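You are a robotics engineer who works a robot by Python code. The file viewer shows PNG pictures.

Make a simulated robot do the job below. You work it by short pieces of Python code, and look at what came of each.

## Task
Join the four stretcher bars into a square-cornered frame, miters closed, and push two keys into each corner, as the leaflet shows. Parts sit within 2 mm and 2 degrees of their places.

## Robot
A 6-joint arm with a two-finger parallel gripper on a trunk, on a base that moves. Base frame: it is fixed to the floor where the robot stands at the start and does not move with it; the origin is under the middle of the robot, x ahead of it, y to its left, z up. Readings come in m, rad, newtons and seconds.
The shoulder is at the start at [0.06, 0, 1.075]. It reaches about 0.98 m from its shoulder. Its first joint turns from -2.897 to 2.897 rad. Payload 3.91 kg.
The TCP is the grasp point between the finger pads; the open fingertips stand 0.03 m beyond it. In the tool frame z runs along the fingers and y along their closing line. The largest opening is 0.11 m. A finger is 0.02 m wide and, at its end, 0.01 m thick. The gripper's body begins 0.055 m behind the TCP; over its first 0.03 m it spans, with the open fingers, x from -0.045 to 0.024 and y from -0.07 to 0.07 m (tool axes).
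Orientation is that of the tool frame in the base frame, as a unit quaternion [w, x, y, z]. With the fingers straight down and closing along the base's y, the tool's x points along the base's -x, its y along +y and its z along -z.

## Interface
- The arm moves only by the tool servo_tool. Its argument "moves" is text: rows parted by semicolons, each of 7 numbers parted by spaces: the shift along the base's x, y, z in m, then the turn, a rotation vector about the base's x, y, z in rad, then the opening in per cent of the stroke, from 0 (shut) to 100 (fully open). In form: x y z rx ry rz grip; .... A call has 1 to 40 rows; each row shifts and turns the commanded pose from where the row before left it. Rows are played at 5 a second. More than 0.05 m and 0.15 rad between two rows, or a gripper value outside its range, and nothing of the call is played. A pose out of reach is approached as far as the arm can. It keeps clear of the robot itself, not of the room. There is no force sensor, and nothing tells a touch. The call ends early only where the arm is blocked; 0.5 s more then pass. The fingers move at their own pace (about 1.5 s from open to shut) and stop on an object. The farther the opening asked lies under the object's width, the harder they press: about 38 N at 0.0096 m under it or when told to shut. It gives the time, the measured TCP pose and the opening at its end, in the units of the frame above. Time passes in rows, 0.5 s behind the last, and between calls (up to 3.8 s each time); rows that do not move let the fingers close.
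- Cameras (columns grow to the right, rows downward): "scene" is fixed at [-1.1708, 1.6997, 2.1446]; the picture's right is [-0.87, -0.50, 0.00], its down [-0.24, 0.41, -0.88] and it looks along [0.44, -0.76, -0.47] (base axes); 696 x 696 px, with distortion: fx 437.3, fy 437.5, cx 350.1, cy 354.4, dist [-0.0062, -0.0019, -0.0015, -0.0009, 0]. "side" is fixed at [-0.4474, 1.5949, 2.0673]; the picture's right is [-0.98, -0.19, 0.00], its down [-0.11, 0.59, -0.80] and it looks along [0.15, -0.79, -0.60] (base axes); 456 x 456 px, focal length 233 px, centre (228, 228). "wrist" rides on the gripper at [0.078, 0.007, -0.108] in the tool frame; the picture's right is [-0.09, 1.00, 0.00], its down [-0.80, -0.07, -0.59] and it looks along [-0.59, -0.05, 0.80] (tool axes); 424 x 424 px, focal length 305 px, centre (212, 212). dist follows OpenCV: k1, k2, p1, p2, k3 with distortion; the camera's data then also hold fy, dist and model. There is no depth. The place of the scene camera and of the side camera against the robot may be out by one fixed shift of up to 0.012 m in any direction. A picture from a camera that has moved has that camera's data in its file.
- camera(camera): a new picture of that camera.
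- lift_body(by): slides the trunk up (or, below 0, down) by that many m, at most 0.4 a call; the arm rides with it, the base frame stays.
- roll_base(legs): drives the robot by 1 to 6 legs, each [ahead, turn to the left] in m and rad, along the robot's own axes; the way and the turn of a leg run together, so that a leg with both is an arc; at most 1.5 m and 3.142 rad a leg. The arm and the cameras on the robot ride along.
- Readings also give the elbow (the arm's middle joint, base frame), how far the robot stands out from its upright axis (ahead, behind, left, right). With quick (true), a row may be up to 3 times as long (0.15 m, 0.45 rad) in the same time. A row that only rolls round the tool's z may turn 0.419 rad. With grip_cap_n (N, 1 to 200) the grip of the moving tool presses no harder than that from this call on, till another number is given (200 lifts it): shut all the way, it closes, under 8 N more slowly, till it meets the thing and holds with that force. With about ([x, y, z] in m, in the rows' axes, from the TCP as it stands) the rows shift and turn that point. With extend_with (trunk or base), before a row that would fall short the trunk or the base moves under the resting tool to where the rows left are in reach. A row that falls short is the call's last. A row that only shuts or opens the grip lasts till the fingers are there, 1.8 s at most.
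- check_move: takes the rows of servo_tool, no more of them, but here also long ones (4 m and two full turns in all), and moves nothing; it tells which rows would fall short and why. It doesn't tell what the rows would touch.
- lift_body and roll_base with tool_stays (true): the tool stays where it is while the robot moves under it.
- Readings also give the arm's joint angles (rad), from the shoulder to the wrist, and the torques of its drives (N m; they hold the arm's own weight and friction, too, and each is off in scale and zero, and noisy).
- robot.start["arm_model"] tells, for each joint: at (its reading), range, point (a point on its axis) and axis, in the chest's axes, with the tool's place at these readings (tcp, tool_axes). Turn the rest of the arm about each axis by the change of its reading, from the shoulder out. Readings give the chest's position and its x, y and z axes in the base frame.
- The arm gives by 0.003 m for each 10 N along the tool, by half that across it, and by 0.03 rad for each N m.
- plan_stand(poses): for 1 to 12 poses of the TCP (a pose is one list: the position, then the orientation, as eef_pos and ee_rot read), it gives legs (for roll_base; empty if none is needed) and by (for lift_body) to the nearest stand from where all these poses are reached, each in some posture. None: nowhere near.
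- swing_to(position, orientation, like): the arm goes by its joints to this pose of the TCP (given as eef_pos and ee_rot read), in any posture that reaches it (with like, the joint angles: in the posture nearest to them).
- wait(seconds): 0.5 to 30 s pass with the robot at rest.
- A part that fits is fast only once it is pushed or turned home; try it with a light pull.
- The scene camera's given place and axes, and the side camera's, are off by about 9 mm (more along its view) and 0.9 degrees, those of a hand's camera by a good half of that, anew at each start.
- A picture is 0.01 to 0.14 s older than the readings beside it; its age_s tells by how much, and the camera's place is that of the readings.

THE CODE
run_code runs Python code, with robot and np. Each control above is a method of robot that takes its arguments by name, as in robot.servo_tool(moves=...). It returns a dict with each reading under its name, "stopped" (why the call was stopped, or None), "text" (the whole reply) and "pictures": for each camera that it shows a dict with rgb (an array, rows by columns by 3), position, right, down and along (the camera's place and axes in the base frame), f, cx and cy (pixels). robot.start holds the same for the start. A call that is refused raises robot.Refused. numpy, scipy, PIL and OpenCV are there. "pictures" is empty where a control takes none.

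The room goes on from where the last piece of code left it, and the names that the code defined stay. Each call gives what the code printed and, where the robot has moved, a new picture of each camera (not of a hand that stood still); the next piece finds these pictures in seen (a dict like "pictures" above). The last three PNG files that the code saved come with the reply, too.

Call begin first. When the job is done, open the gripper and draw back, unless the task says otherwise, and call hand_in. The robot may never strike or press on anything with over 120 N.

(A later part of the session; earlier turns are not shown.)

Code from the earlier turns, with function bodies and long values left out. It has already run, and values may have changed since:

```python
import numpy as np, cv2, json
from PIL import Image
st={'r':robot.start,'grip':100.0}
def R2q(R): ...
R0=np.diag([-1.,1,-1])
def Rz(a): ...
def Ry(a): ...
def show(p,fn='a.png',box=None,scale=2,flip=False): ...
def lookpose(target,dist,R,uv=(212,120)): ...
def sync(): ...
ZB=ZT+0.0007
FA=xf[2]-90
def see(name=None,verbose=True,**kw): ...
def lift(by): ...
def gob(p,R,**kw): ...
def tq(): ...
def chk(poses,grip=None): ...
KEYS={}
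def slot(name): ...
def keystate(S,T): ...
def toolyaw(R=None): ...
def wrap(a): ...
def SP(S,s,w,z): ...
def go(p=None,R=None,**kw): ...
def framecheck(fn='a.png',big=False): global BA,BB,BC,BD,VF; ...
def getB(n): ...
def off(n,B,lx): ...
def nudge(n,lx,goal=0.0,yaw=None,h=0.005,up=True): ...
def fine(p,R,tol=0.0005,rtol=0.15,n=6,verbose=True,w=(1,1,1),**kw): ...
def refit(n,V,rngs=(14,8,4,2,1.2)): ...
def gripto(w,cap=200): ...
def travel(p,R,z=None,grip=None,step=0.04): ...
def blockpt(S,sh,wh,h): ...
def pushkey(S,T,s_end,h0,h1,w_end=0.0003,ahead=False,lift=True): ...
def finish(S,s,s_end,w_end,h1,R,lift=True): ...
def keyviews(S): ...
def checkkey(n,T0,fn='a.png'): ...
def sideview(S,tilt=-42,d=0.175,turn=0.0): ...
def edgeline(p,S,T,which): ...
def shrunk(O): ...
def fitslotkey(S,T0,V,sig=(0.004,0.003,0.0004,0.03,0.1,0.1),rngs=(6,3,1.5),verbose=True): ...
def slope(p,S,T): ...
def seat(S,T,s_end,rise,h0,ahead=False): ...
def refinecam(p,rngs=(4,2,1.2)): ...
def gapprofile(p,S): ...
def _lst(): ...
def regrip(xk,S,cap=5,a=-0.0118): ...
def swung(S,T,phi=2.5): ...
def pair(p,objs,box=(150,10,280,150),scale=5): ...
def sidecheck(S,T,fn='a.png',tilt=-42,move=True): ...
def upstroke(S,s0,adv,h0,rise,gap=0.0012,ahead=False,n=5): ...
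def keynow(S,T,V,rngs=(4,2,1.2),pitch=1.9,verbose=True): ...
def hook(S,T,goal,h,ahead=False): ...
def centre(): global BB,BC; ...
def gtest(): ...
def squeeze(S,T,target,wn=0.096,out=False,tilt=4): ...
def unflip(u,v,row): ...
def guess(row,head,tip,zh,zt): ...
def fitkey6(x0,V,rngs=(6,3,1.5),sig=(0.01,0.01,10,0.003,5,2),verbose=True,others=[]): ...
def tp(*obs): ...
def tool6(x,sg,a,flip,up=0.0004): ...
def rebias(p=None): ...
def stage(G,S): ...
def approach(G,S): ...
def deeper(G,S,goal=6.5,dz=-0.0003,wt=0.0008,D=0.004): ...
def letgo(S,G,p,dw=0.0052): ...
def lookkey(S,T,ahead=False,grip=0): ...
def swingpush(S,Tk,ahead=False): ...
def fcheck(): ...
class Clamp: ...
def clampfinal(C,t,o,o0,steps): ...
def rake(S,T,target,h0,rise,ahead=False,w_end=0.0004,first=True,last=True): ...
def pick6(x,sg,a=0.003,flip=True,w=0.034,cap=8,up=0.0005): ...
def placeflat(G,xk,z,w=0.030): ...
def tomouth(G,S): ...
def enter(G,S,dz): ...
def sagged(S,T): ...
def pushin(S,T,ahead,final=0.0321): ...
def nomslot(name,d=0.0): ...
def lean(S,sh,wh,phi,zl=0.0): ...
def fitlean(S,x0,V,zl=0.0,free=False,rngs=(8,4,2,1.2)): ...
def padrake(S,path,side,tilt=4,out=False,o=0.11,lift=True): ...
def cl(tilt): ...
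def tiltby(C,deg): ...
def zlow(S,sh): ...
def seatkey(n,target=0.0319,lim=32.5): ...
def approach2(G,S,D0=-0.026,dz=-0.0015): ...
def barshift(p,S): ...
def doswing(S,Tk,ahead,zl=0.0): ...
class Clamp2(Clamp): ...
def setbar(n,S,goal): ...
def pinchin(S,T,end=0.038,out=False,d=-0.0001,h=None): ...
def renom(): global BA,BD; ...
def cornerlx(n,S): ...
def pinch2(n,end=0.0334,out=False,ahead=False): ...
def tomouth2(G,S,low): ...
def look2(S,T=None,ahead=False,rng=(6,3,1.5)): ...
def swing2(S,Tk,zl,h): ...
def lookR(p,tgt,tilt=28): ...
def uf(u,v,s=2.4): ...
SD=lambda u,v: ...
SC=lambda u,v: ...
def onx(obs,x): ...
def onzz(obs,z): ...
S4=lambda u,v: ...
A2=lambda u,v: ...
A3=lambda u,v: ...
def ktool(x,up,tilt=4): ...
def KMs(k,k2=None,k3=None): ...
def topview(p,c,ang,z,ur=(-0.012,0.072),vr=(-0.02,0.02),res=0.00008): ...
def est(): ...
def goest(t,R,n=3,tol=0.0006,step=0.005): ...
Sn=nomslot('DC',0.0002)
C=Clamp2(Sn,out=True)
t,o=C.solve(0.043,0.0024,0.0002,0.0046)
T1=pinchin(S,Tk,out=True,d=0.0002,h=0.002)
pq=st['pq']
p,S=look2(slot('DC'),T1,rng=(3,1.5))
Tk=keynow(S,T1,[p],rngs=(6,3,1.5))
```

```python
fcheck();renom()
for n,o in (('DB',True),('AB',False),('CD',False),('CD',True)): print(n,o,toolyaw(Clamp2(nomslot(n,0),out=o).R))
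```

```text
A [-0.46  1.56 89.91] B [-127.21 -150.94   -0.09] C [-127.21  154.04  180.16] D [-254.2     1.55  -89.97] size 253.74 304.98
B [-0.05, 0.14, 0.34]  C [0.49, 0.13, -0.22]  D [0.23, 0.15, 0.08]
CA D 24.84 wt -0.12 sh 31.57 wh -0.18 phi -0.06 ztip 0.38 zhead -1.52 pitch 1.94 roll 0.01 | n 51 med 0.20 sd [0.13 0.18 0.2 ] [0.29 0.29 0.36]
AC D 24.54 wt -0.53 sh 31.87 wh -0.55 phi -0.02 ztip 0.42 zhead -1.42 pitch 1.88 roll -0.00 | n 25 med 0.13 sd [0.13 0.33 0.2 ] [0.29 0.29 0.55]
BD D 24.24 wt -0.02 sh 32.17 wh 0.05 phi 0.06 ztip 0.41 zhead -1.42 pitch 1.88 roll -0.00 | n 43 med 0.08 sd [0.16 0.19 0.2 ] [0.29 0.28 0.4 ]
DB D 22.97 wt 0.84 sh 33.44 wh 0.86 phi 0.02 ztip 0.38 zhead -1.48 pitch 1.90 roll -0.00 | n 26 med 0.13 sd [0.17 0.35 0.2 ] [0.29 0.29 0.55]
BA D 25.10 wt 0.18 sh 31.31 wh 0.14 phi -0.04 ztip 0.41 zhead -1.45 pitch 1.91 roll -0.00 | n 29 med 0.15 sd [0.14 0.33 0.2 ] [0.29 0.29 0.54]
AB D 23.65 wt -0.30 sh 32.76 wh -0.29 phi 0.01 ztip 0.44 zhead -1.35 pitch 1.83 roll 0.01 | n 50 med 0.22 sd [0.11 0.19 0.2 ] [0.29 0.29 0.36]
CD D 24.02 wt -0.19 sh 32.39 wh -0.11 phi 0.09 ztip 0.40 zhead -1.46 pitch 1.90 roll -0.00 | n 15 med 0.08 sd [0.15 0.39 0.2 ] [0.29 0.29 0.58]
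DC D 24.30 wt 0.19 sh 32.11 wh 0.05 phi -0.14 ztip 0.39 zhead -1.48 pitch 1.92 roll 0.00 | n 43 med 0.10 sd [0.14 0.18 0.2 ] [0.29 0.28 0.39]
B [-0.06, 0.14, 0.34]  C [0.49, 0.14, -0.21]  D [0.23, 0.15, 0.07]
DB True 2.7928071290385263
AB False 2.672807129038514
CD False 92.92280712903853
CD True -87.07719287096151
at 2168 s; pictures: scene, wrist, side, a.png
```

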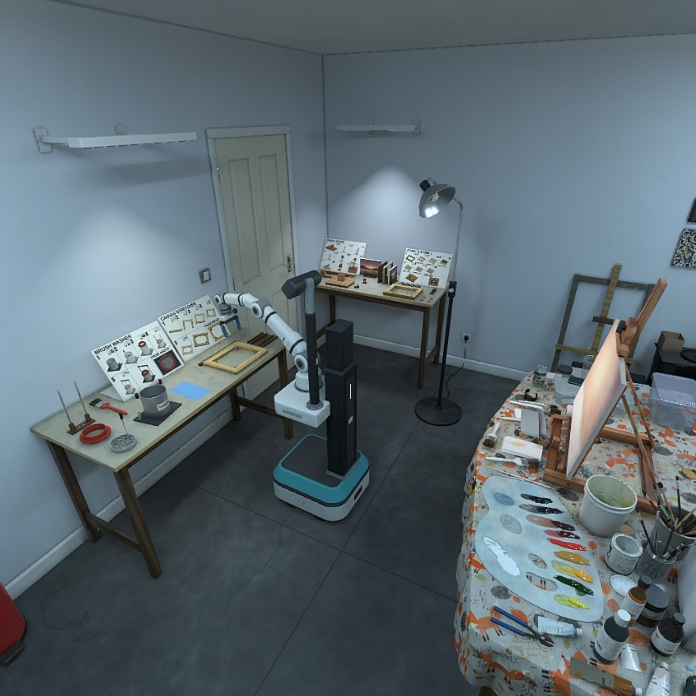

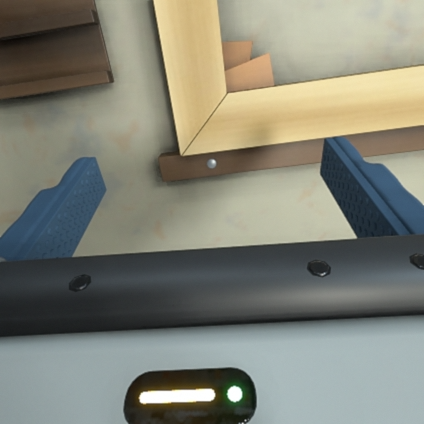

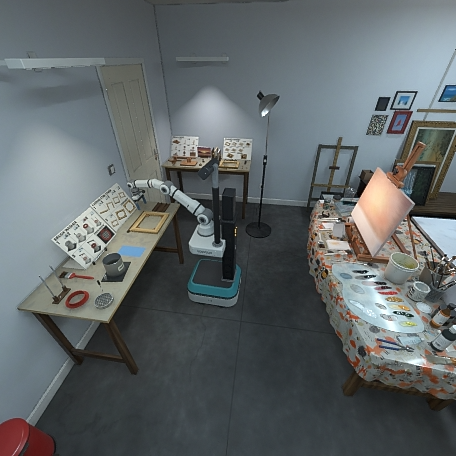

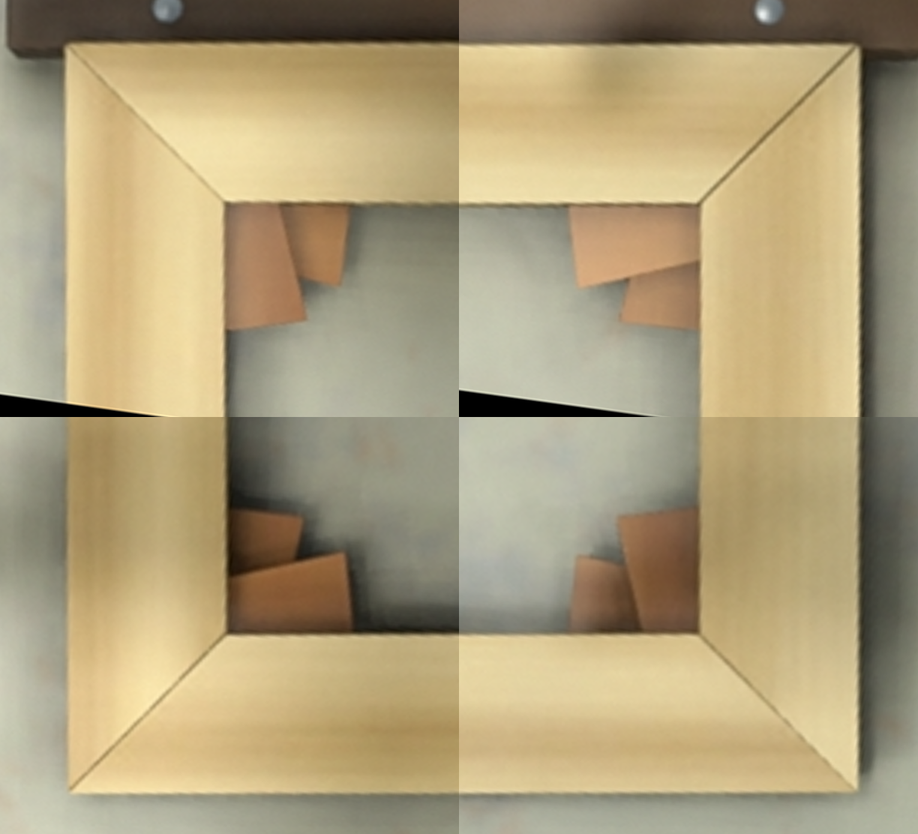

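```python
S=slot('DB');T=KEYS.pop('DB');p,S=look2(S,T,rng=(3,1.5));KEYS['DB']=keynow(S,T,[p]);p0=p
pinch2('DB',end=0.0320,out=True)
Image.fromarray(np.hstack([q['rgb'][0:170,130:300] for q in (p0,st['p'])])).resize((1360,680),Image.LANCZOS).save('a.png')
```

```text
bars: D out 0.32 (n 95) B out -0.07 (n 173) | BD 32.12 nm 62
DB D 23.37 wt 0.15 sh 33.04 wh 0.18 phi 0.03 ztip 0.40 zhead -1.44 pitch 1.88 roll 0.00 | n 35 med 0.08 sd [0.11 0.26 0.2 ] [0.29 0.28 0.43]
  start open 79.2 head 36.12 side 3.09 h 3.63 gap 4.98 n 0 [-0.12 -7.34 -0.03]
   open 69.9 head 32.09 side 3.09 h 1.05 gap -0.32 n 0 [-0.13 -6.88  0.02]
  bars: D out 0.36 (n 97) B out 0.59 (n 159) | BD 32.34 nm 48
DB D 24.85 wt 0.31 sh 31.56 wh -0.03 phi -0.34 ztip 0.39 zhead -1.48 pitch 1.92 roll -0.01 | n 34 med 0.14 sd [0.14 0.28 0.2 ] [0.29 0.28 0.47]
at 2180 s; pictures: scene, wrist, side, a.png
```

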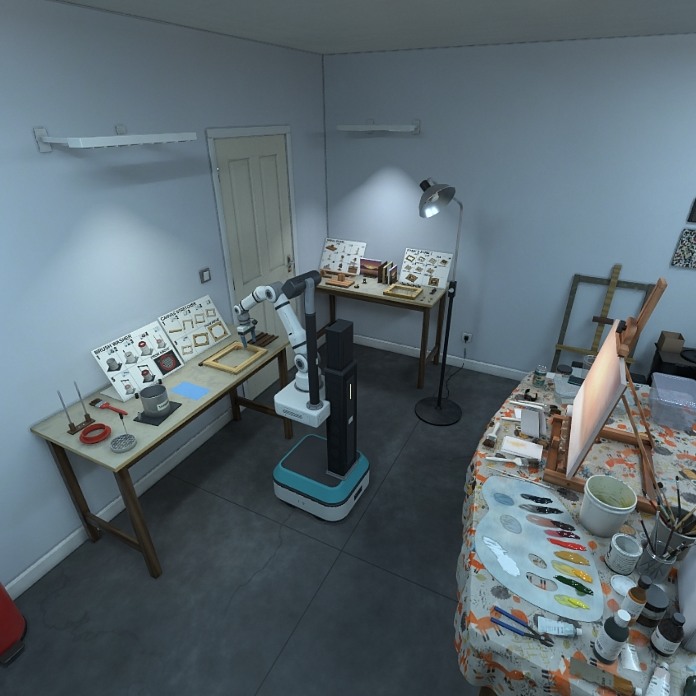

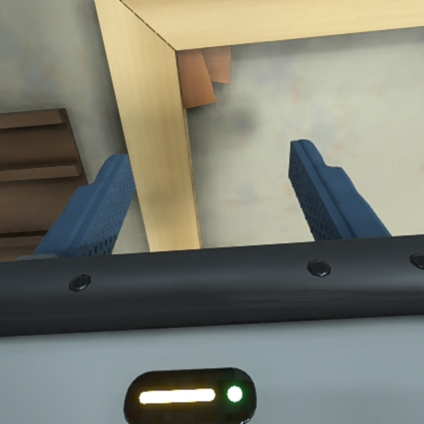

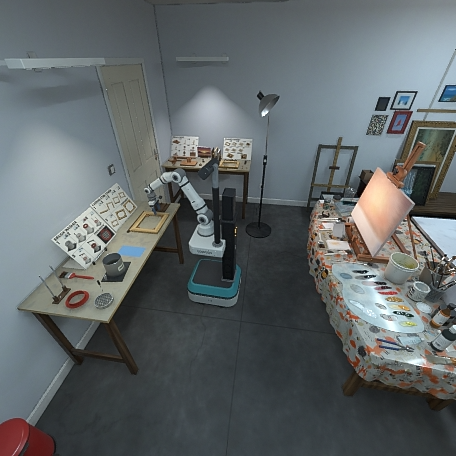

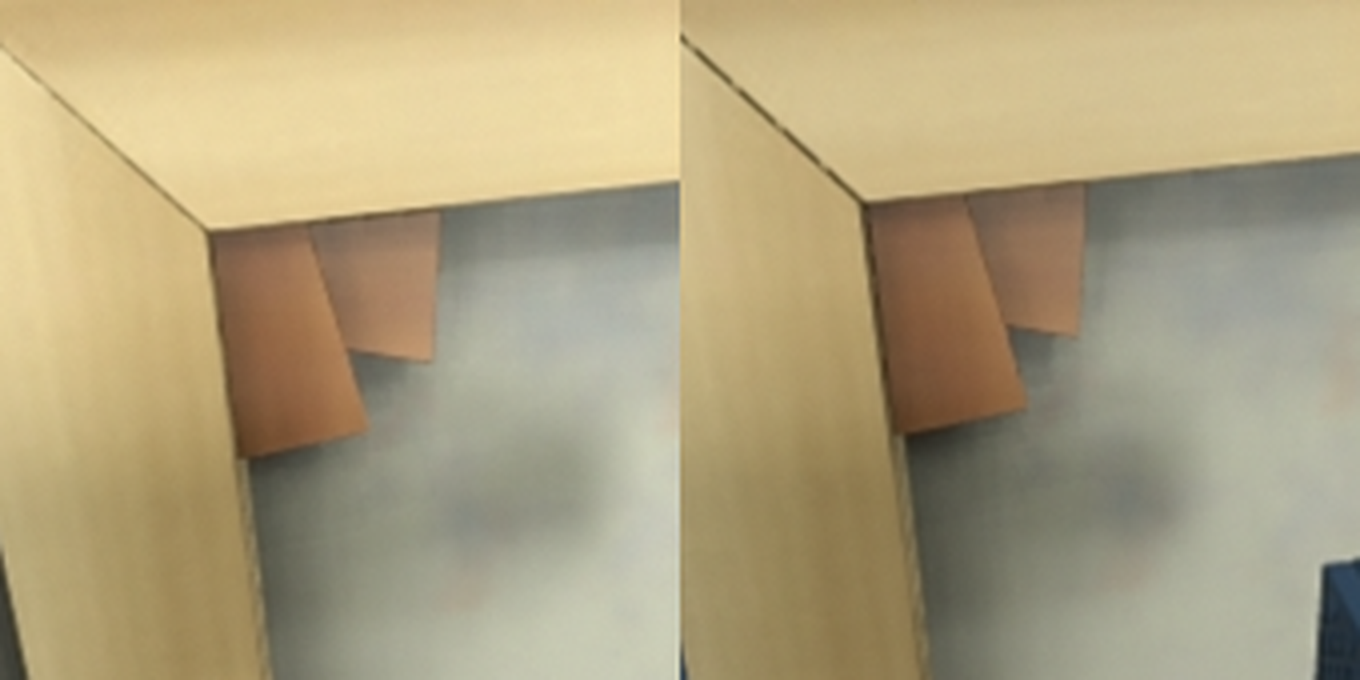

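```python
S=slot('AB');T=KEYS.pop('AB');p,S=look2(S,T,rng=(3,1.5));KEYS['AB']=keynow(S,T,[p]);p0=p
if keystate(S,KEYS['AB'])['sh']>32.45:
    pinch2('AB',end=0.0323,out=False)
fcheck()
```

```text
bars: B out 0.09 (n 104) | BA 31.37 nm 11
AB D 23.58 wt -0.03 sh 32.83 wh -0.02 phi 0.01 ztip 0.33 zhead -1.61 pitch 1.98 roll -0.03 | n 57 med 0.27 sd [0.09 0.16 0.2 ] [0.29 0.29 0.33]
  start open 77.7 head 36.71 side 2.71 h 4.97 gap 2.96 n 12 [-0.06 -8.59  0.06]
   open 71.0 head 31.86 side 3.09 h 5.98 gap 1.10 n 11 [-0.04 -8.44 -0.01]
  bars: B out 0.28 (n 106) | BA 31.38 nm 12
AB D 24.95 wt -0.60 sh 31.46 wh -0.44 phi 0.16 ztip 0.47 zhead -1.33 pitch 1.84 roll 0.02 | n 55 med 0.24 sd [0.08 0.17 0.2 ] [0.29 0.29 0.35]
A [-0.46  1.55 89.89] B [-127.34 -151.33    0.06] C [-127.33  154.02  180.13] D [-254.17    1.54  -89.96] size 253.71 305.35
B [0.66, 0.53, 0.4]  C [0.41, 0.12, -0.17]  D [0.24, 0.12, 0.01]
CA D 24.84 wt -0.13 sh 31.57 wh -0.07 phi 0.06 ztip 0.39 zhead -1.50 pitch 1.93 roll 0.01 | n 50 med 0.21 sd [0.13 0.18 0.2 ] [0.29 0.29 0.36]
AC D 24.45 wt -0.48 sh 31.96 wh -0.57 phi -0.09 ztip 0.41 zhead -1.43 pitch 1.88 roll -0.00 | n 25 med 0.10 sd [0.13 0.33 0.2 ] [0.29 0.29 0.54]
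CD D 23.96 wt -0.02 sh 32.45 wh -0.06 phi -0.04 ztip 0.40 zhead -1.46 pitch 1.90 roll -0.00 | n 16 med 0.07 sd [0.14 0.4  0.2 ] [0.29 0.29 0.57]
DC D 24.28 wt 0.10 sh 32.13 wh 0.01 phi -0.09 ztip 0.40 zhead -1.45 pitch 1.90 roll -0.01 | n 44 med 0.07 sd [0.14 0.18 0.2 ] [0.29 0.28 0.37]
BD D 24.21 wt 0.09 sh 32.21 wh 0.13 phi 0.04 ztip 0.43 zhead -1.38 pitch 1.85 roll -0.01 | n 44 med 0.30 sd [0.17 0.24 0.2 ] [0.29 0.29 0.45]
DB D 24.63 wt 0.56 sh 31.78 wh 0.70 phi 0.14 ztip 0.40 zhead -1.46 pitch 1.91 roll -0.01 | n 24 med 0.10 sd [0.16 0.35 0.2 ] [0.29 0.29 0.57]
BA D 24.54 wt -0.01 sh 31.87 wh 0.10 phi 0.10 ztip 0.39 zhead -1.48 pitch 1.92 roll -0.01 | n 30 med 0.15 sd [0.15 0.32 0.2 ] [0.29 0.29 0.53]
AB D 24.89 wt -0.48 sh 31.52 wh -0.36 phi 0.12 ztip 0.43 zhead -1.41 pitch 1.88 roll -0.00 | n 47 med 0.09 sd [0.11 0.16 0.2 ] [0.29 0.28 0.33]
at 2198 s; pictures: scene, wrist, side, a.png
```

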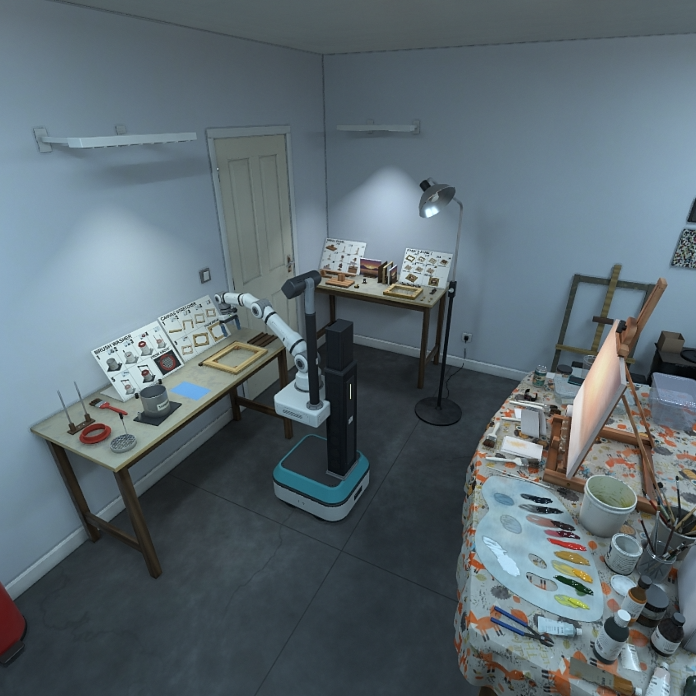

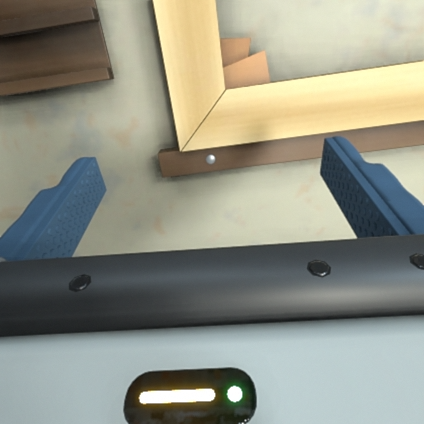

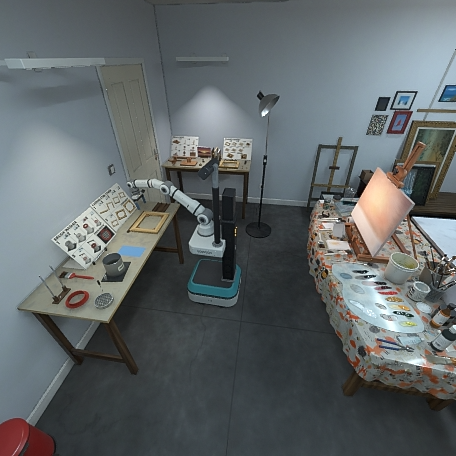

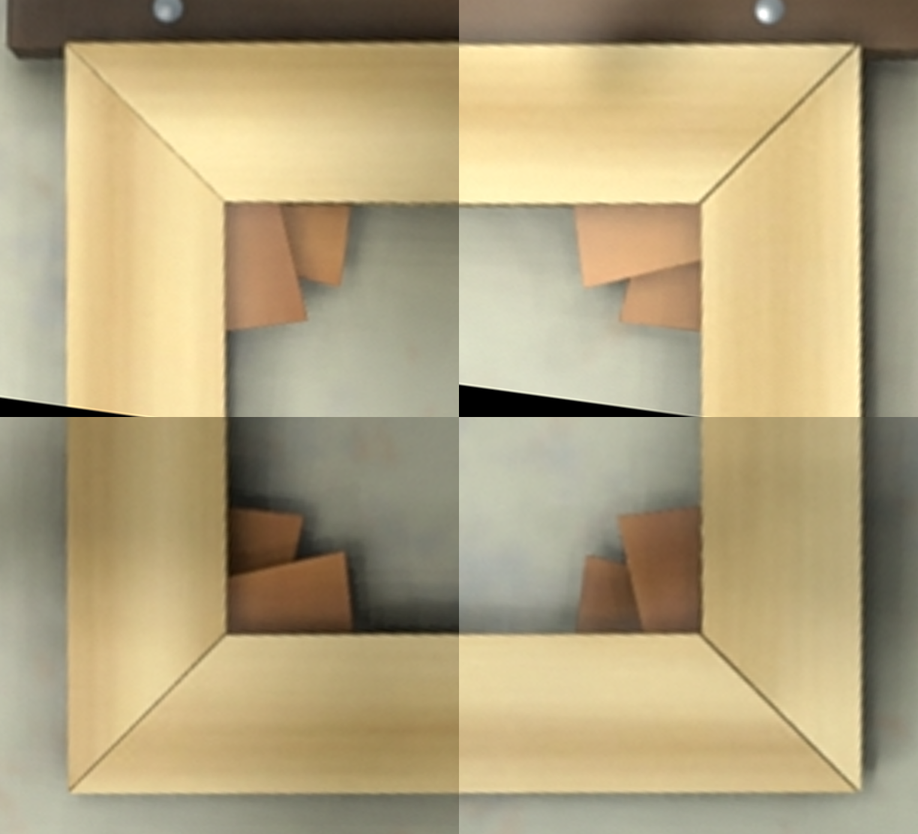

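```python
st['tight']=False
nudge('B',0.0,goal=-0.35)
fcheck()
```

```text
nudge B steps 6 finger -0.60 out at lx -0.80, ends -0.95 -0.65
A [-0.33  1.54 89.96] B [-127.31 -150.04   -0.01] C [-127.31  154.08  180.14] D [-254.34    1.55  -90.02] size 254.01 304.12
B [-0.78, -0.76, -0.74]  C [0.49, 0.18, -0.13]  D [0.24, 0.29, 0.33]
CA D 24.82 wt -0.05 sh 31.59 wh -0.14 phi -0.09 ztip 0.38 zhead -1.51 pitch 1.94 roll 0.01 | n 50 med 0.22 sd [0.13 0.19 0.2 ] [0.29 0.29 0.37]
AC D 24.50 wt -0.52 sh 31.91 wh -0.50 phi 0.01 ztip 0.42 zhead -1.42 pitch 1.88 roll -0.00 | n 26 med 0.12 sd [0.13 0.33 0.2 ] [0.29 0.29 0.54]
CD D 23.82 wt -0.18 sh 32.59 wh -0.10 phi 0.08 ztip 0.39 zhead -1.47 pitch 1.90 roll -0.00 | n 16 med 0.08 sd [0.14 0.4  0.2 ] [0.29 0.29 0.57]
DC D 24.27 wt 0.09 sh 32.14 wh 0.01 phi -0.08 ztip 0.41 zhead -1.45 pitch 1.90 roll -0.01 | n 44 med 0.09 sd [0.14 0.18 0.2 ] [0.29 0.28 0.37]
BD D 24.07 wt -0.11 sh 32.34 wh -0.09 phi 0.02 ztip 0.39 zhead -1.49 pitch 1.92 roll 0.00 | n 43 med 0.06 sd [0.14 0.18 0.2 ] [0.29 0.28 0.36]
DB D 24.69 wt 0.61 sh 31.72 wh 0.76 phi 0.15 ztip 0.39 zhead -1.45 pitch 1.89 roll 0.01 | n 25 med 0.13 sd [0.17 0.34 0.2 ] [0.29 0.29 0.56]
BA D 24.93 wt 0.06 sh 31.48 wh 0.19 phi 0.13 ztip 0.42 zhead -1.44 pitch 1.91 roll -0.00 | n 29 med 0.09 sd [0.11 0.33 0.2 ] [0.29 0.29 0.52]
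AB D 24.95 wt -0.29 sh 31.46 wh -0.28 phi 0.02 ztip 0.43 zhead -1.38 pitch 1.85 roll 0.01 | n 46 med 0.16 sd [0.11 0.17 0.2 ] [0.29 0.29 0.36]
at 2220 s; pictures: scene, wrist, side, a.png
```

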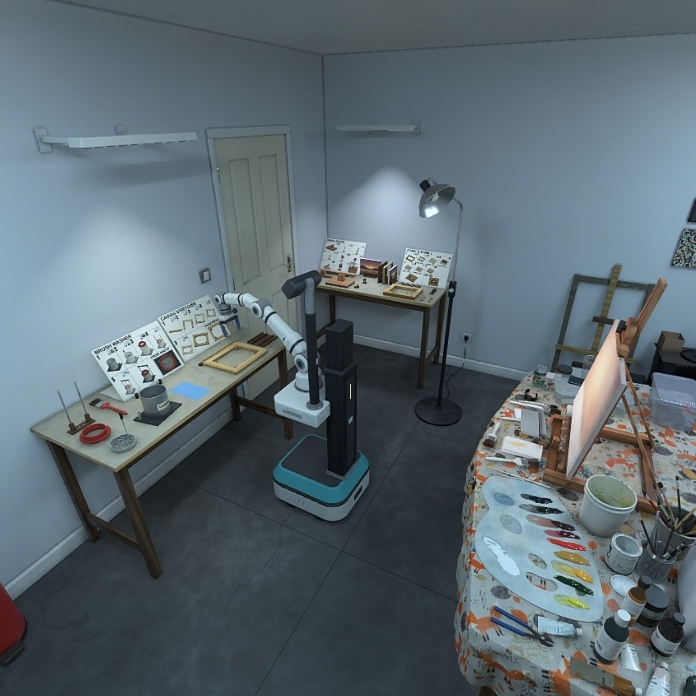

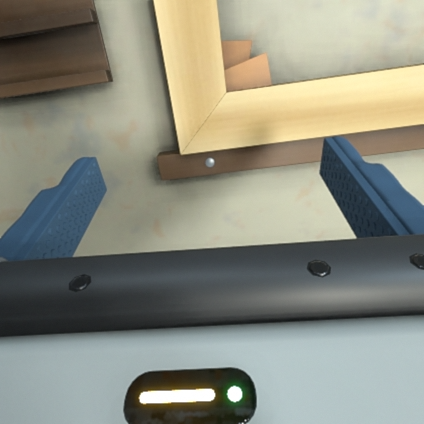

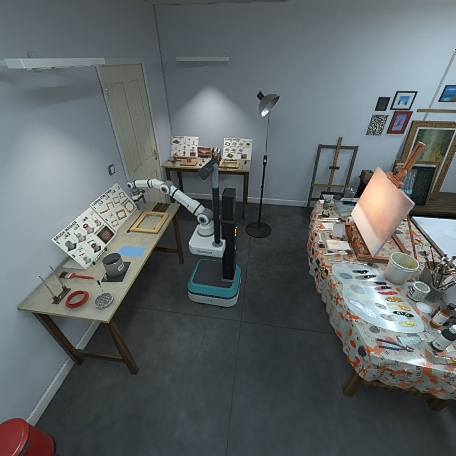

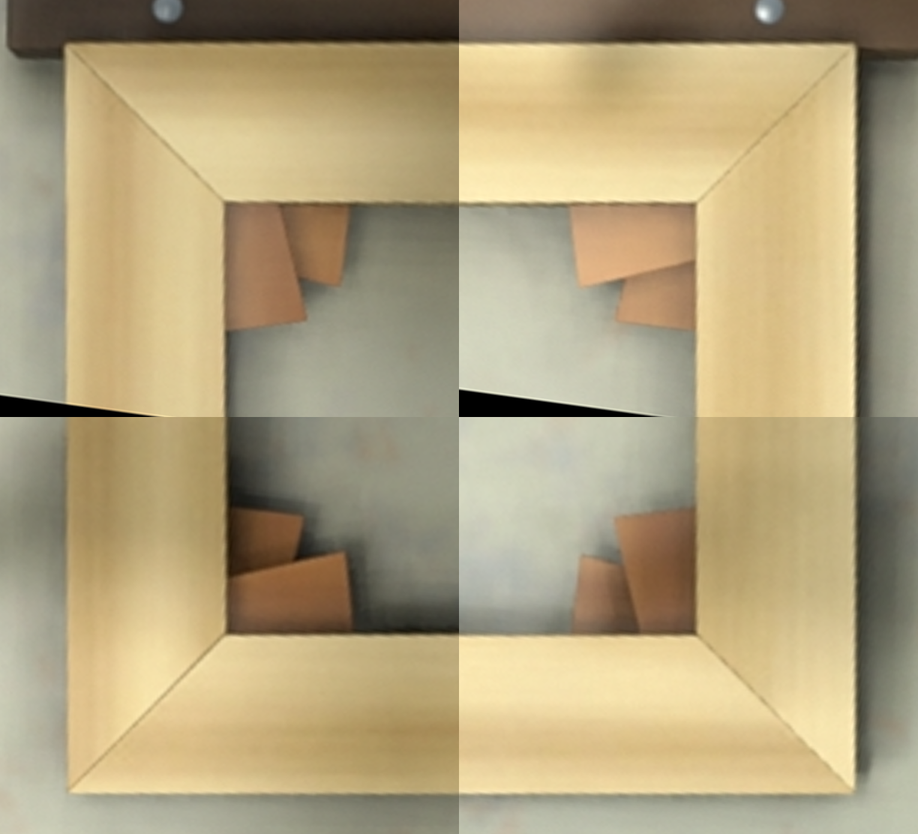

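```python
def svpose(S,tilt=-42,d=0.175,turn=0.0):
    a=np.degrees(np.arctan2(-S['ew'][1],-S['ew'][0]));b=S['ang']+180;c=SP(S,0.018,0.008,ZB+S['h'])
    R=Rz(a+wrap(b-a)*turn)@Ry(tilt)@R0;return lookpose(c,d,R,(212,60)),R
gob([0.60,-0.05,0.97],R0)
ims=[]
for n in ('AB','AC'):
    S=slot(n);t,R=svpose(S);print(n,t,toolyaw(R));chk([(t,R)])
    p=sidecheck(S,KEYS[n],fn='t.png');ims.append(np.array(Image.open('t.png')))
Image.fromarray(np.vstack(ims)).save('a.png')
gob([0.60,0.05,0.97],R0)
for n in ('DC','DB'):
    for turn in (0.2,0.35):
        S=slot(n);t,R=svpose(S,tilt=-35,turn=turn);print(n,turn,t,toolyaw(R));chk([(np.array([0.58,0,0.97]),Rz(toolyaw(R)/2)@R0),(t,R)])
```

```text
AB [ 0.6739 -0.0924  0.9107] 2.7273806531336864
every row is in reach
nm 5 [0.37 0.24 0.31]
  droop inner 1.66 (head z -2.01) outer 1.86 (head z -2.00)
AC [0.6648 0.0995 0.9059] 2.7273806531336864
every row is in reach
Traceback (most recent call last):
  File "code202", line 8, in <module>
    p=sidecheck(S,KEYS[n],fn='t.png');ims.append(np.array(Image.open('t.png')))
  File "code101", line 6, in sidecheck
    print('nm',p['nm'],p['sd'].round(2))
                       ~^^^^^^
KeyError: 'sd'
at 2225 s; pictures: scene, wrist, side, t.png
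```

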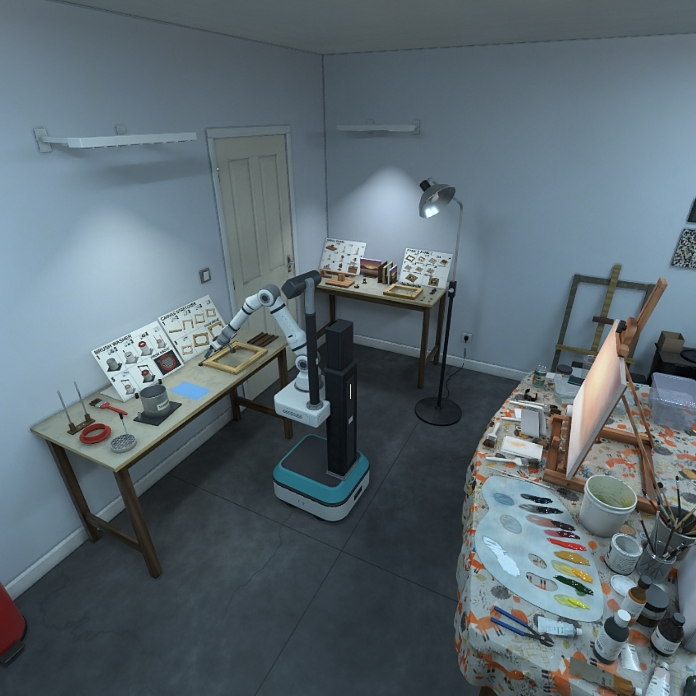

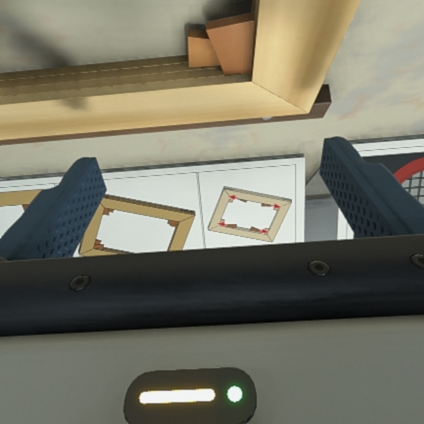

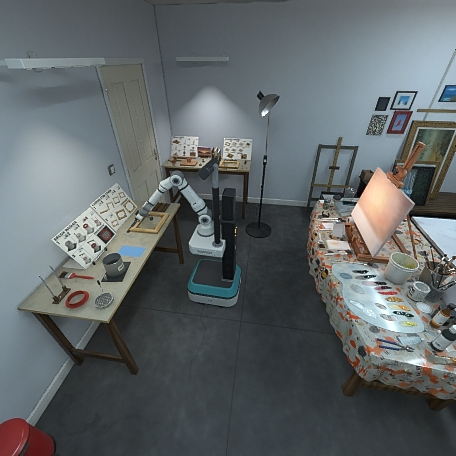

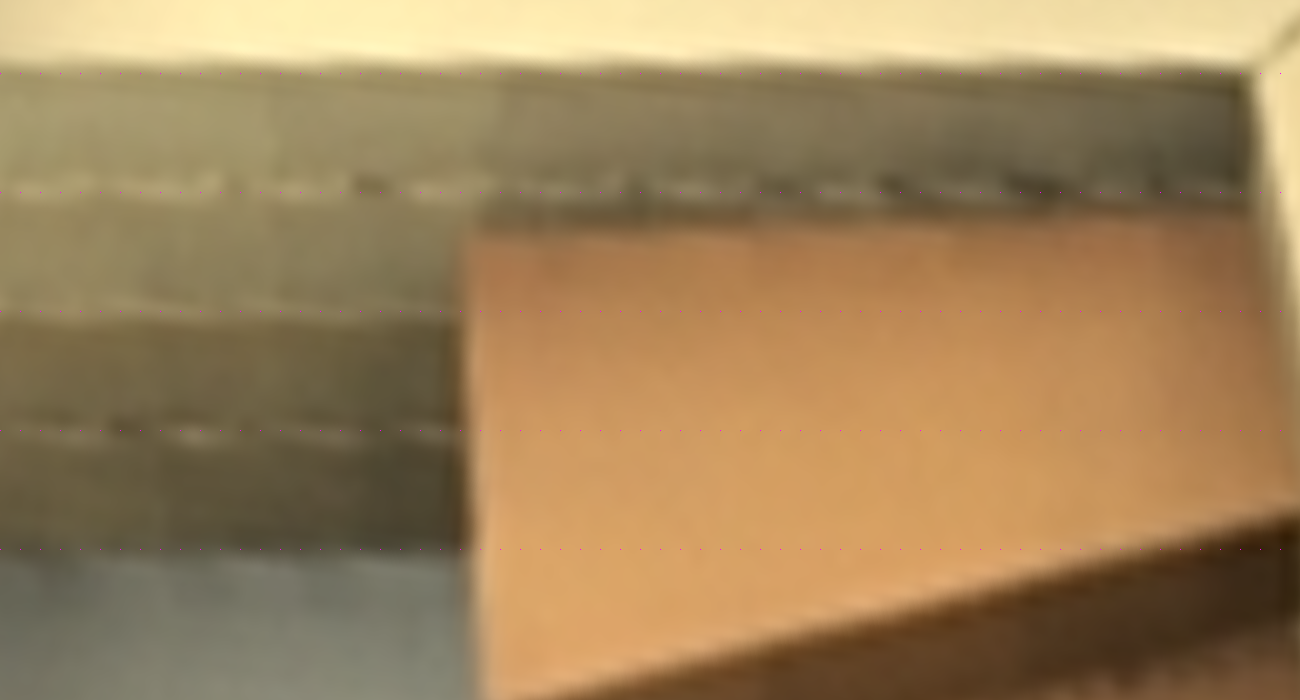

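```python
p=st['p'];print(p['nm']);S=slot('AC')
try: slope(p,S,KEYS['AC'])
except Exception as e: print(e)
go(st['cp']+[-0.02,-0.01,0.04],quiet=True);gob([0.58,0.06,0.96],Rz(FA)@R0);rebias()
renom();st['tight']=False
nudge('D',-0.07,goal=0.1)
fcheck()
```

```text
0
  droop inner 1.35 (head z -1.43) outer -1.70 (head z -1.13)
NOTE None ['out of reach, approached as far as the arm can: row 2 (row 2: joint 4 at its end (1 is at the shoulder); short by 0.006 m and 0.052 rad)']
!! off by [ 0.0502  0.0221 -0.0132]
Traceback (most recent call last):
  File "code203", line 4, in <module>
    go(st['cp']+[-0.02,-0.01,0.04],quiet=True);gob([0.58,0.06,0.96],Rz(FA)@R0);rebias()
                                               ~~~^^^^^^^^^^^^^^^^^^^^^^^^^^^^
  File "code24", line 9, in gob
    return go(np.array(p)-st['bias'],Rot.from_rotvec(-st['rb']).as_matrix()@R,**kw)
  File "code62", line 9, in go
    return _go(p,R,**kw)
  File "code13", line 40, in go
    if st['bad']: raise RuntimeError('move fell short')
                  ^^^^^^^^^^^^^^^^^^^^^^^^^^^^^^^^^^^^^
RuntimeError: move fell short
at 2227 s; pictures: scene, wrist, side
```

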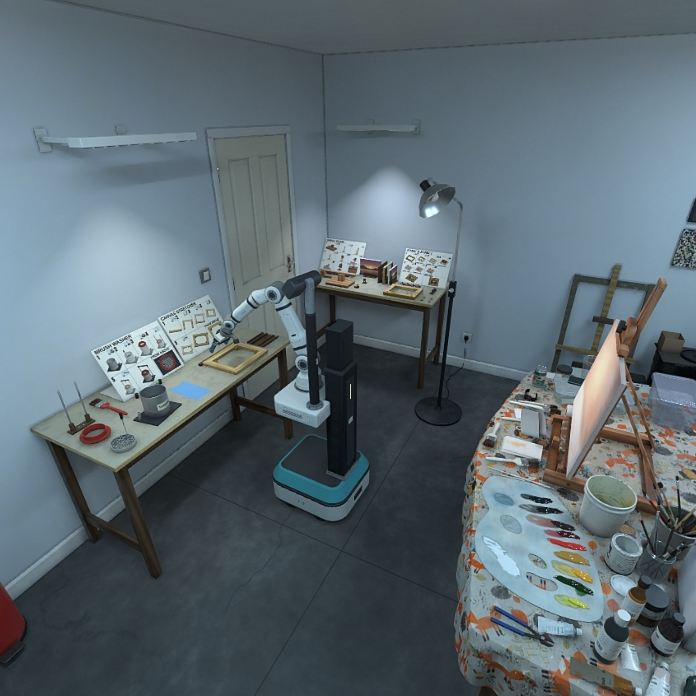

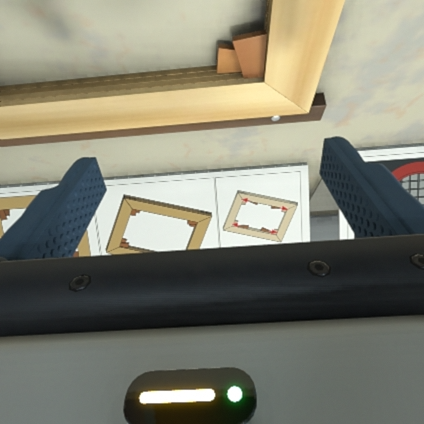

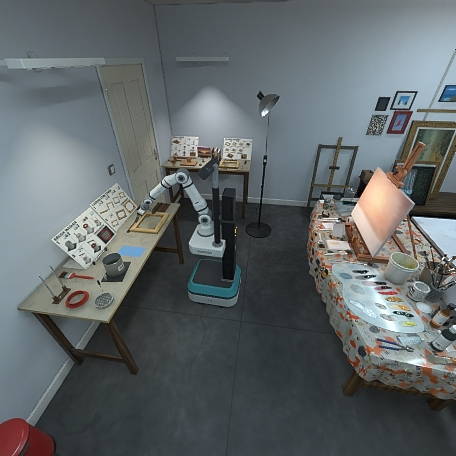

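```python
print(st['r']['text']);print(st['cp'],toolyaw(),st['cR'][:,2])
chk([(st['cp']+[0,0,0.06],st['cR'])])
chk([(st['cp']+[0.0,0,0.03],Rz(FA)@Ry(-50)@R0),(st['cp']+[0.0,0,0.08],Rz(FA)@Ry(-50)@R0)])
```

```text
clock: 2226.8
eef_pos: [0.6316, 0.0819, 0.9455]
ee_rot: [0.287, -0.02, 0.958, 0.002]
opening: 0.1097
joint angles: [-0.166, 0.3, 0.0, 1.979, 2.852, -0.297, -2.752]
joint torques: [-0.36, -17.94, -0.44, -8.77, -0.21, 0.4, 0.06]
elbow: [0.2181, 0.0249, 1.3293]
out of reach, approached as far as the arm can: row 2 (row 2: joint 4 at its end (1 is at the shoulder); short by 0.006 m and 0.052 rad)
joints allow a turn about the tool's z of: [5.76, -0.175]
trunk travel left (down, up): [-0.381, 0.229]
robot x, y, heading: [0.0052, -0.0005, 0.012]
stands out: [0.653, 0.26, 0.263, 0.263]
chest position: [0.0058, -0.0014, 0.9569]
chest axes: [[0.9999, 0.0109, 0.0], [-0.0109, 0.9999, -0.0001], [0.0, 0.0001, 1.0]]
[0.6316 0.0819 0.9455] 2.2607887747523012 [ 0.5495  0.0153 -0.8353]
would fall short: row 1 (row 1: joint 4 at its end (1 is at the shoulder); short by 0.012 m and 0.017 rad; another posture of the arm reaches the last pose; with extend_with the robot looks for a place from which the rows are in reach)
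every row is in reach
at 2227 s; pictures: scene, wrist, side
```

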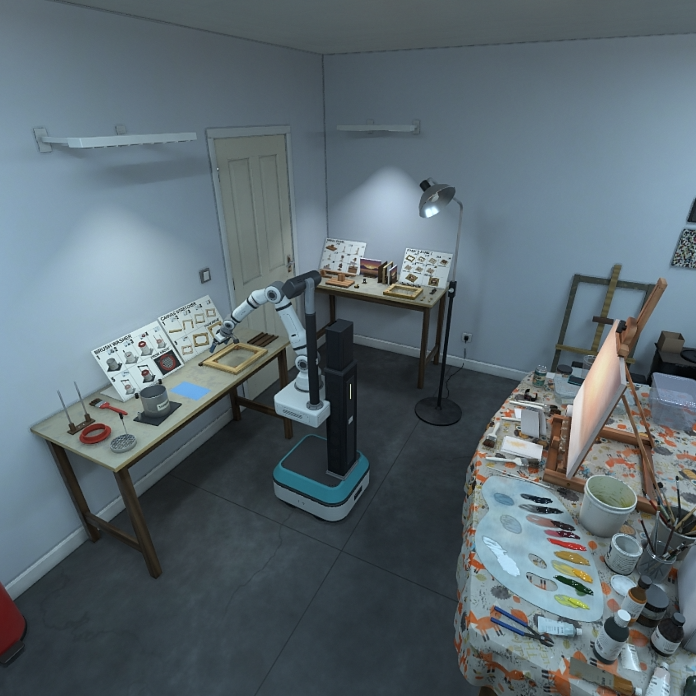

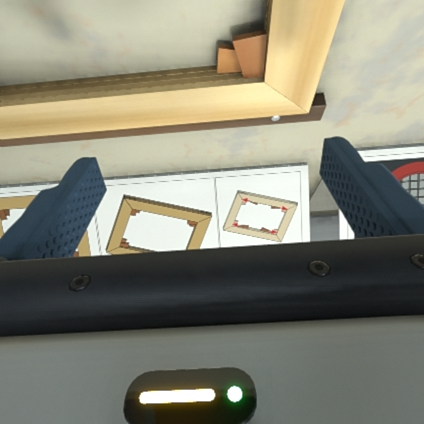

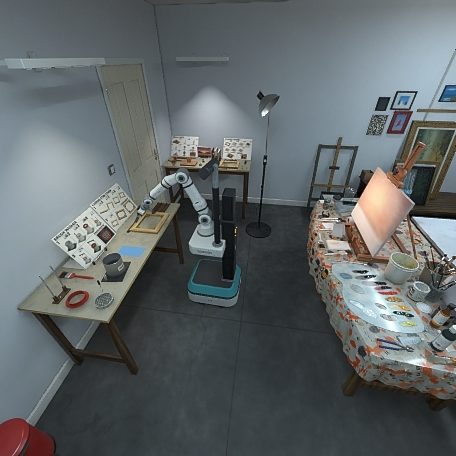

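```python
lift(0.15);sync()
r=robot.swing_to(position=[0.53,0.06,1.15],orientation=[float(v) for v in R2q(R0)],like=[-0.1,0.2,0,1.8,0,1.2,0.1]);st['r']=r;sync();print(r['joint angles'],r['eef_pos'],r['stopped'])
r=lift(-0.15);sync();print(r['eef_pos'],r['chest position'])
st['bias']=np.zeros(3);st['rb']=np.zeros(3)
go([0.55,0.05,0.97],R0,quiet=True,hold=1);p=see();rebias(p)
```

```text
[-0.12, 0.213, 0.0, 1.827, -0.002, 1.107, 0.131] [0.5295, 0.0592, 1.1518] None
[0.5302, 0.0598, 1.0009] [0.0071, -0.0005, 0.9567]
loc n 130 tool [0.55   0.0524 0.9679] vs prior [ 0.01 -0.73  0.18] vs cmd [-0.01  2.45 -2.14] sd [0.14 0.14 0.11]
at 2237 s; pictures: scene, wrist, side
```

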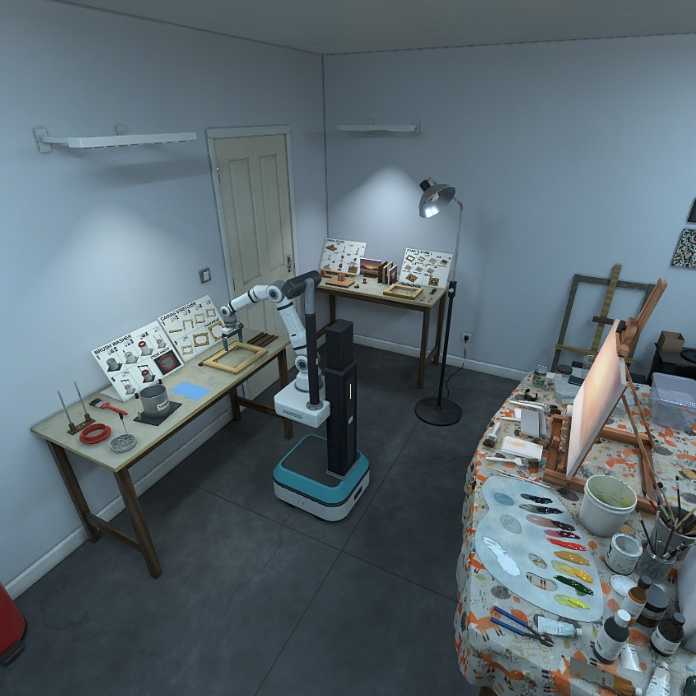

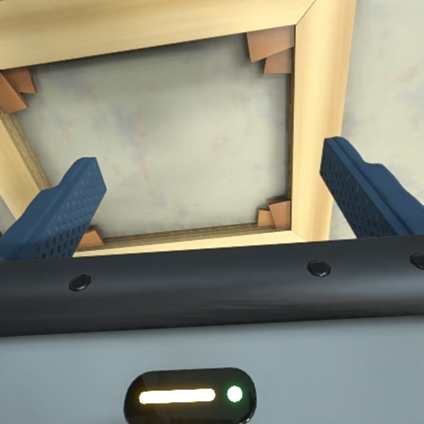

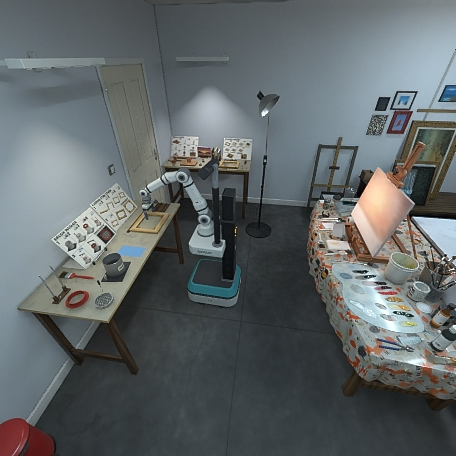

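```python
renom();st['tight']=False
nudge('D',-0.07,goal=0.1)
fcheck()
```

```text
B [-0.31, -0.29, -0.27]  C [0.02, -0.29, -0.6]  D [0.24, 0.29, 0.34]
nudge D steps 1 finger 0.27 out at lx 0.35, ends 0.34 0.38
A [-0.42  2.02 89.94] B [-127.33 -150.02   -0.05] C [-127.33  154.09  180.15] D [-254.31    2.02  -90.01] size 253.89 304.11
B [-0.42, -0.31, -0.2]  C [0.05, -0.28, -0.61]  D [0.23, 0.26, 0.3]
CA D 24.89 wt -0.03 sh 31.52 wh -0.04 phi -0.02 ztip 0.38 zhead -1.51 pitch 1.94 roll 0.01 | n 50 med 0.20 sd [0.12 0.19 0.2 ] [0.29 0.29 0.36]
AC D 24.51 wt -0.52 sh 31.90 wh -0.50 phi 0.02 ztip 0.42 zhead -1.42 pitch 1.88 roll -0.00 | n 26 med 0.12 sd [0.13 0.33 0.2 ] [0.29 0.29 0.53]
CD D 23.77 wt -0.25 sh 32.64 wh -0.16 phi 0.09 ztip 0.39 zhead -1.47 pitch 1.90 roll -0.00 | n 16 med 0.09 sd [0.15 0.4  0.2 ] [0.29 0.29 0.58]
DC D 24.26 wt 0.13 sh 32.15 wh 0.00 phi -0.12 ztip 0.40 zhead -1.46 pitch 1.90 roll -0.00 | n 43 med 0.06 sd [0.13 0.18 0.2 ] [0.29 0.28 0.35]
BD D 24.16 wt -0.05 sh 32.25 wh -0.02 phi 0.03 ztip 0.39 zhead -1.48 pitch 1.91 roll 0.00 | n 44 med 0.07 sd [0.14 0.17 0.2 ] [0.29 0.28 0.36]
DB D 24.68 wt 0.54 sh 31.73 wh 0.79 phi 0.26 ztip 0.41 zhead -1.44 pitch 1.90 roll 0.00 | n 24 med 0.14 sd [0.15 0.35 0.2 ] [0.29 0.29 0.56]
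BA D 24.95 wt 0.07 sh 31.46 wh 0.22 phi 0.15 ztip 0.41 zhead -1.46 pitch 1.91 roll -0.00 | n 28 med 0.10 sd [0.11 0.32 0.2 ] [0.29 0.29 0.52]
AB D 24.96 wt -0.40 sh 31.45 wh -0.30 phi 0.09 ztip 0.45 zhead -1.36 pitch 1.85 roll 0.01 | n 47 med 0.14 sd [0.11 0.17 0.2 ] [0.29 0.28 0.34]
at 2256 s; pictures: scene, wrist, side, a.png
```

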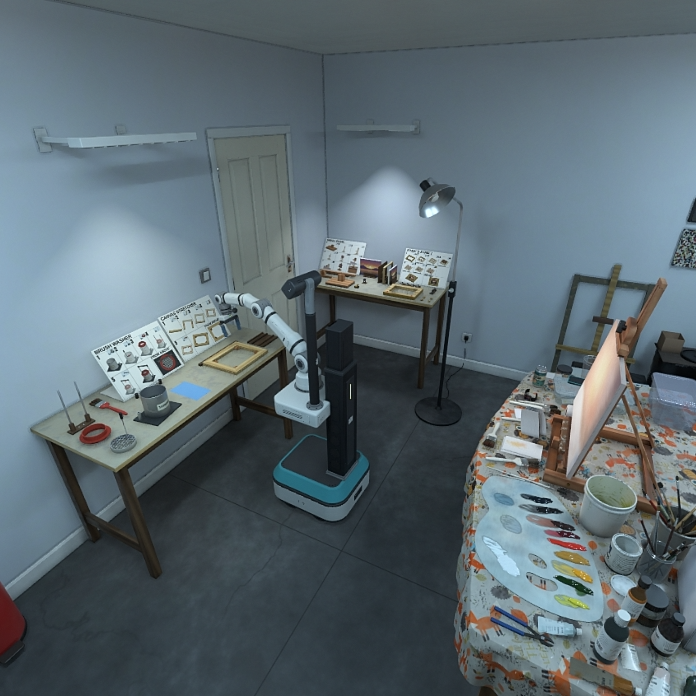

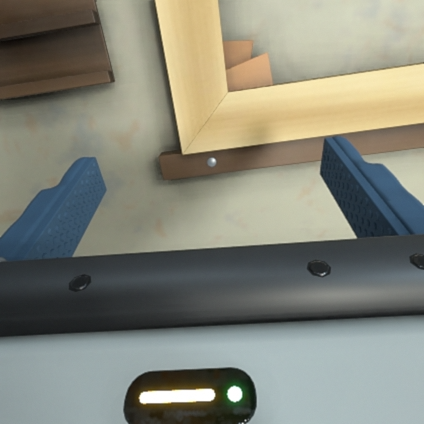

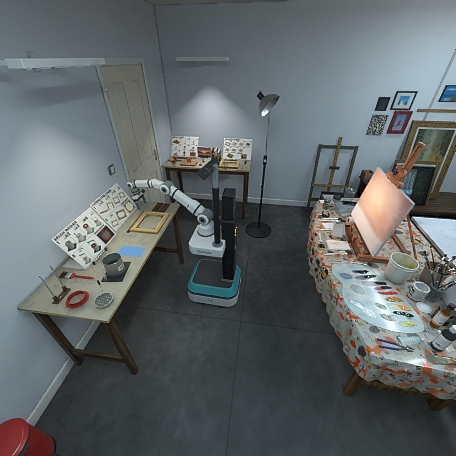

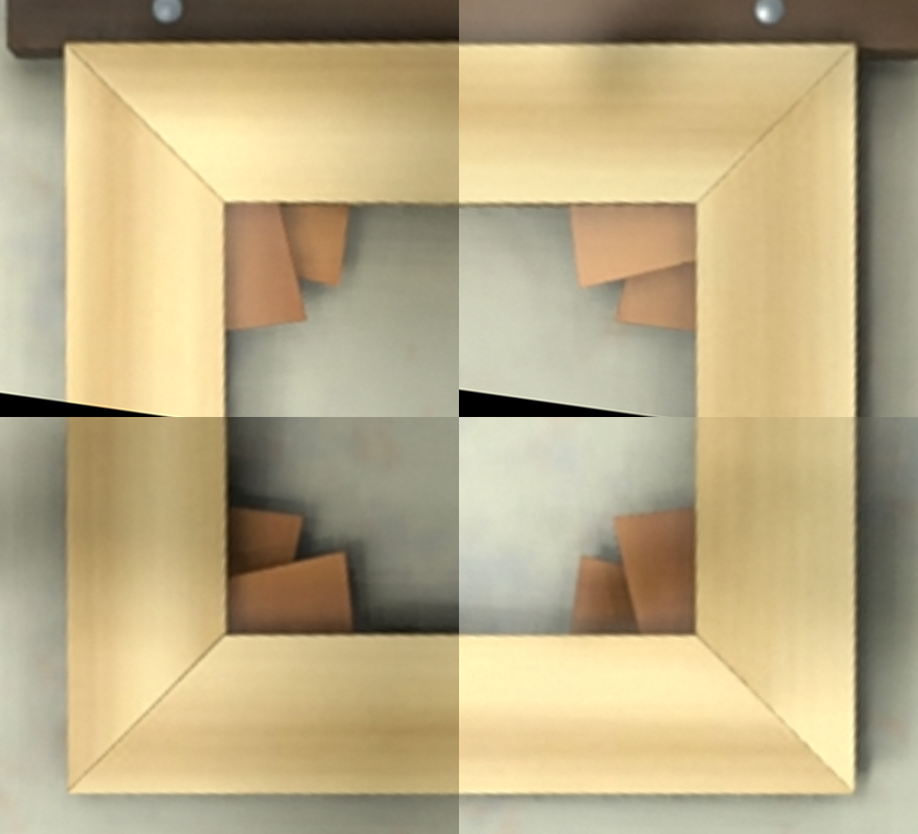

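```python
gob([0.56,0.05,0.95],Rz(40)@R0);rebias()
Sn=nomslot('CD',0.0001);C=Clamp2(Sn,out=False);t,o=C.solve(0.0324,0.0024,0.0002,0.003);print(t,o,toolyaw(C.R))
chk([(t+[0,0,0.045],C.R),(t,C.R)])
pinch2('CD',end=0.0324,out=False)
show(st['pq'],'b.png',box=(30,60,400,260),scale=3)
fcheck()
```

```text
[0.5003 0.1002 0.8535] 0.07072821740250314 92.91280712903854
every row is in reach
  start open 77.7 head 36.26 side 3.03 h 2.88 gap 3.30 n 13 [-0.25 -6.7  -0.04]
   open 71.0 head 32.09 side 3.41 h 1.50 gap 0.79 n 14 [-0.11 -7.01  0.07]
  bars: C out -0.42 (n 148) D out 0.61 (n 91) | DC 31.96 nm 56
CD D 23.92 wt -0.73 sh 32.49 wh -0.51 phi 0.22 ztip 0.41 zhead -1.42 pitch 1.86 roll 0.00 | n 33 med 0.17 sd [0.1  0.28 0.2 ] [0.29 0.29 0.47]
A [-0.41  2.02 89.93] B [-127.37 -150.08   -0.06] C [-127.37  154.11  180.13] D [-254.42    2.01  -90.01] size 254.01 304.19
B [-0.38, -0.25, -0.12]  C [0.03, -0.26, -0.55]  D [0.34, 0.37, 0.41]
CA D 24.84 wt -0.09 sh 31.57 wh -0.03 phi 0.06 ztip 0.38 zhead -1.51 pitch 1.94 roll 0.01 | n 49 med 0.20 sd [0.12 0.19 0.2 ] [0.29 0.29 0.36]
AC D 24.55 wt -0.41 sh 31.86 wh -0.48 phi -0.07 ztip 0.42 zhead -1.43 pitch 1.88 roll -0.00 | n 25 med 0.11 sd [0.13 0.33 0.2 ] [0.29 0.29 0.53]
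BD D 24.06 wt -0.06 sh 32.35 wh -0.07 phi -0.01 ztip 0.39 zhead -1.48 pitch 1.91 roll 0.01 | n 43 med 0.09 sd [0.16 0.19 0.2 ] [0.29 0.28 0.39]
DB D 24.61 wt 0.67 sh 31.80 wh 0.87 phi 0.20 ztip 0.41 zhead -1.44 pitch 1.89 roll 0.01 | n 24 med 0.07 sd [0.14 0.34 0.2 ] [0.29 0.29 0.55]
BA D 24.81 wt -0.03 sh 31.60 wh 0.02 phi 0.05 ztip 0.41 zhead -1.46 pitch 1.91 roll -0.00 | n 30 med 0.13 sd [0.12 0.33 0.2 ] [0.29 0.29 0.54]
AB D 24.94 wt -0.38 sh 31.47 wh -0.25 phi 0.13 ztip 0.45 zhead -1.35 pitch 1.84 roll 0.00 | n 47 med 0.15 sd [0.11 0.18 0.2 ] [0.29 0.28 0.36]
DC D 24.39 wt 0.02 sh 32.02 wh -0.03 phi -0.05 ztip 0.42 zhead -1.41 pitch 1.87 roll -0.01 | n 43 med 0.11 sd [0.14 0.19 0.2 ] [0.29 0.28 0.37]
CD D 24.16 wt -0.26 sh 32.25 wh -0.22 phi 0.03 ztip 0.40 zhead -1.46 pitch 1.90 roll -0.00 | n 16 med 0.07 sd [0.14 0.4  0.2 ] [0.29 0.29 0.57]
at 2277 s; pictures: scene, wrist, side, b.png, a.png
```

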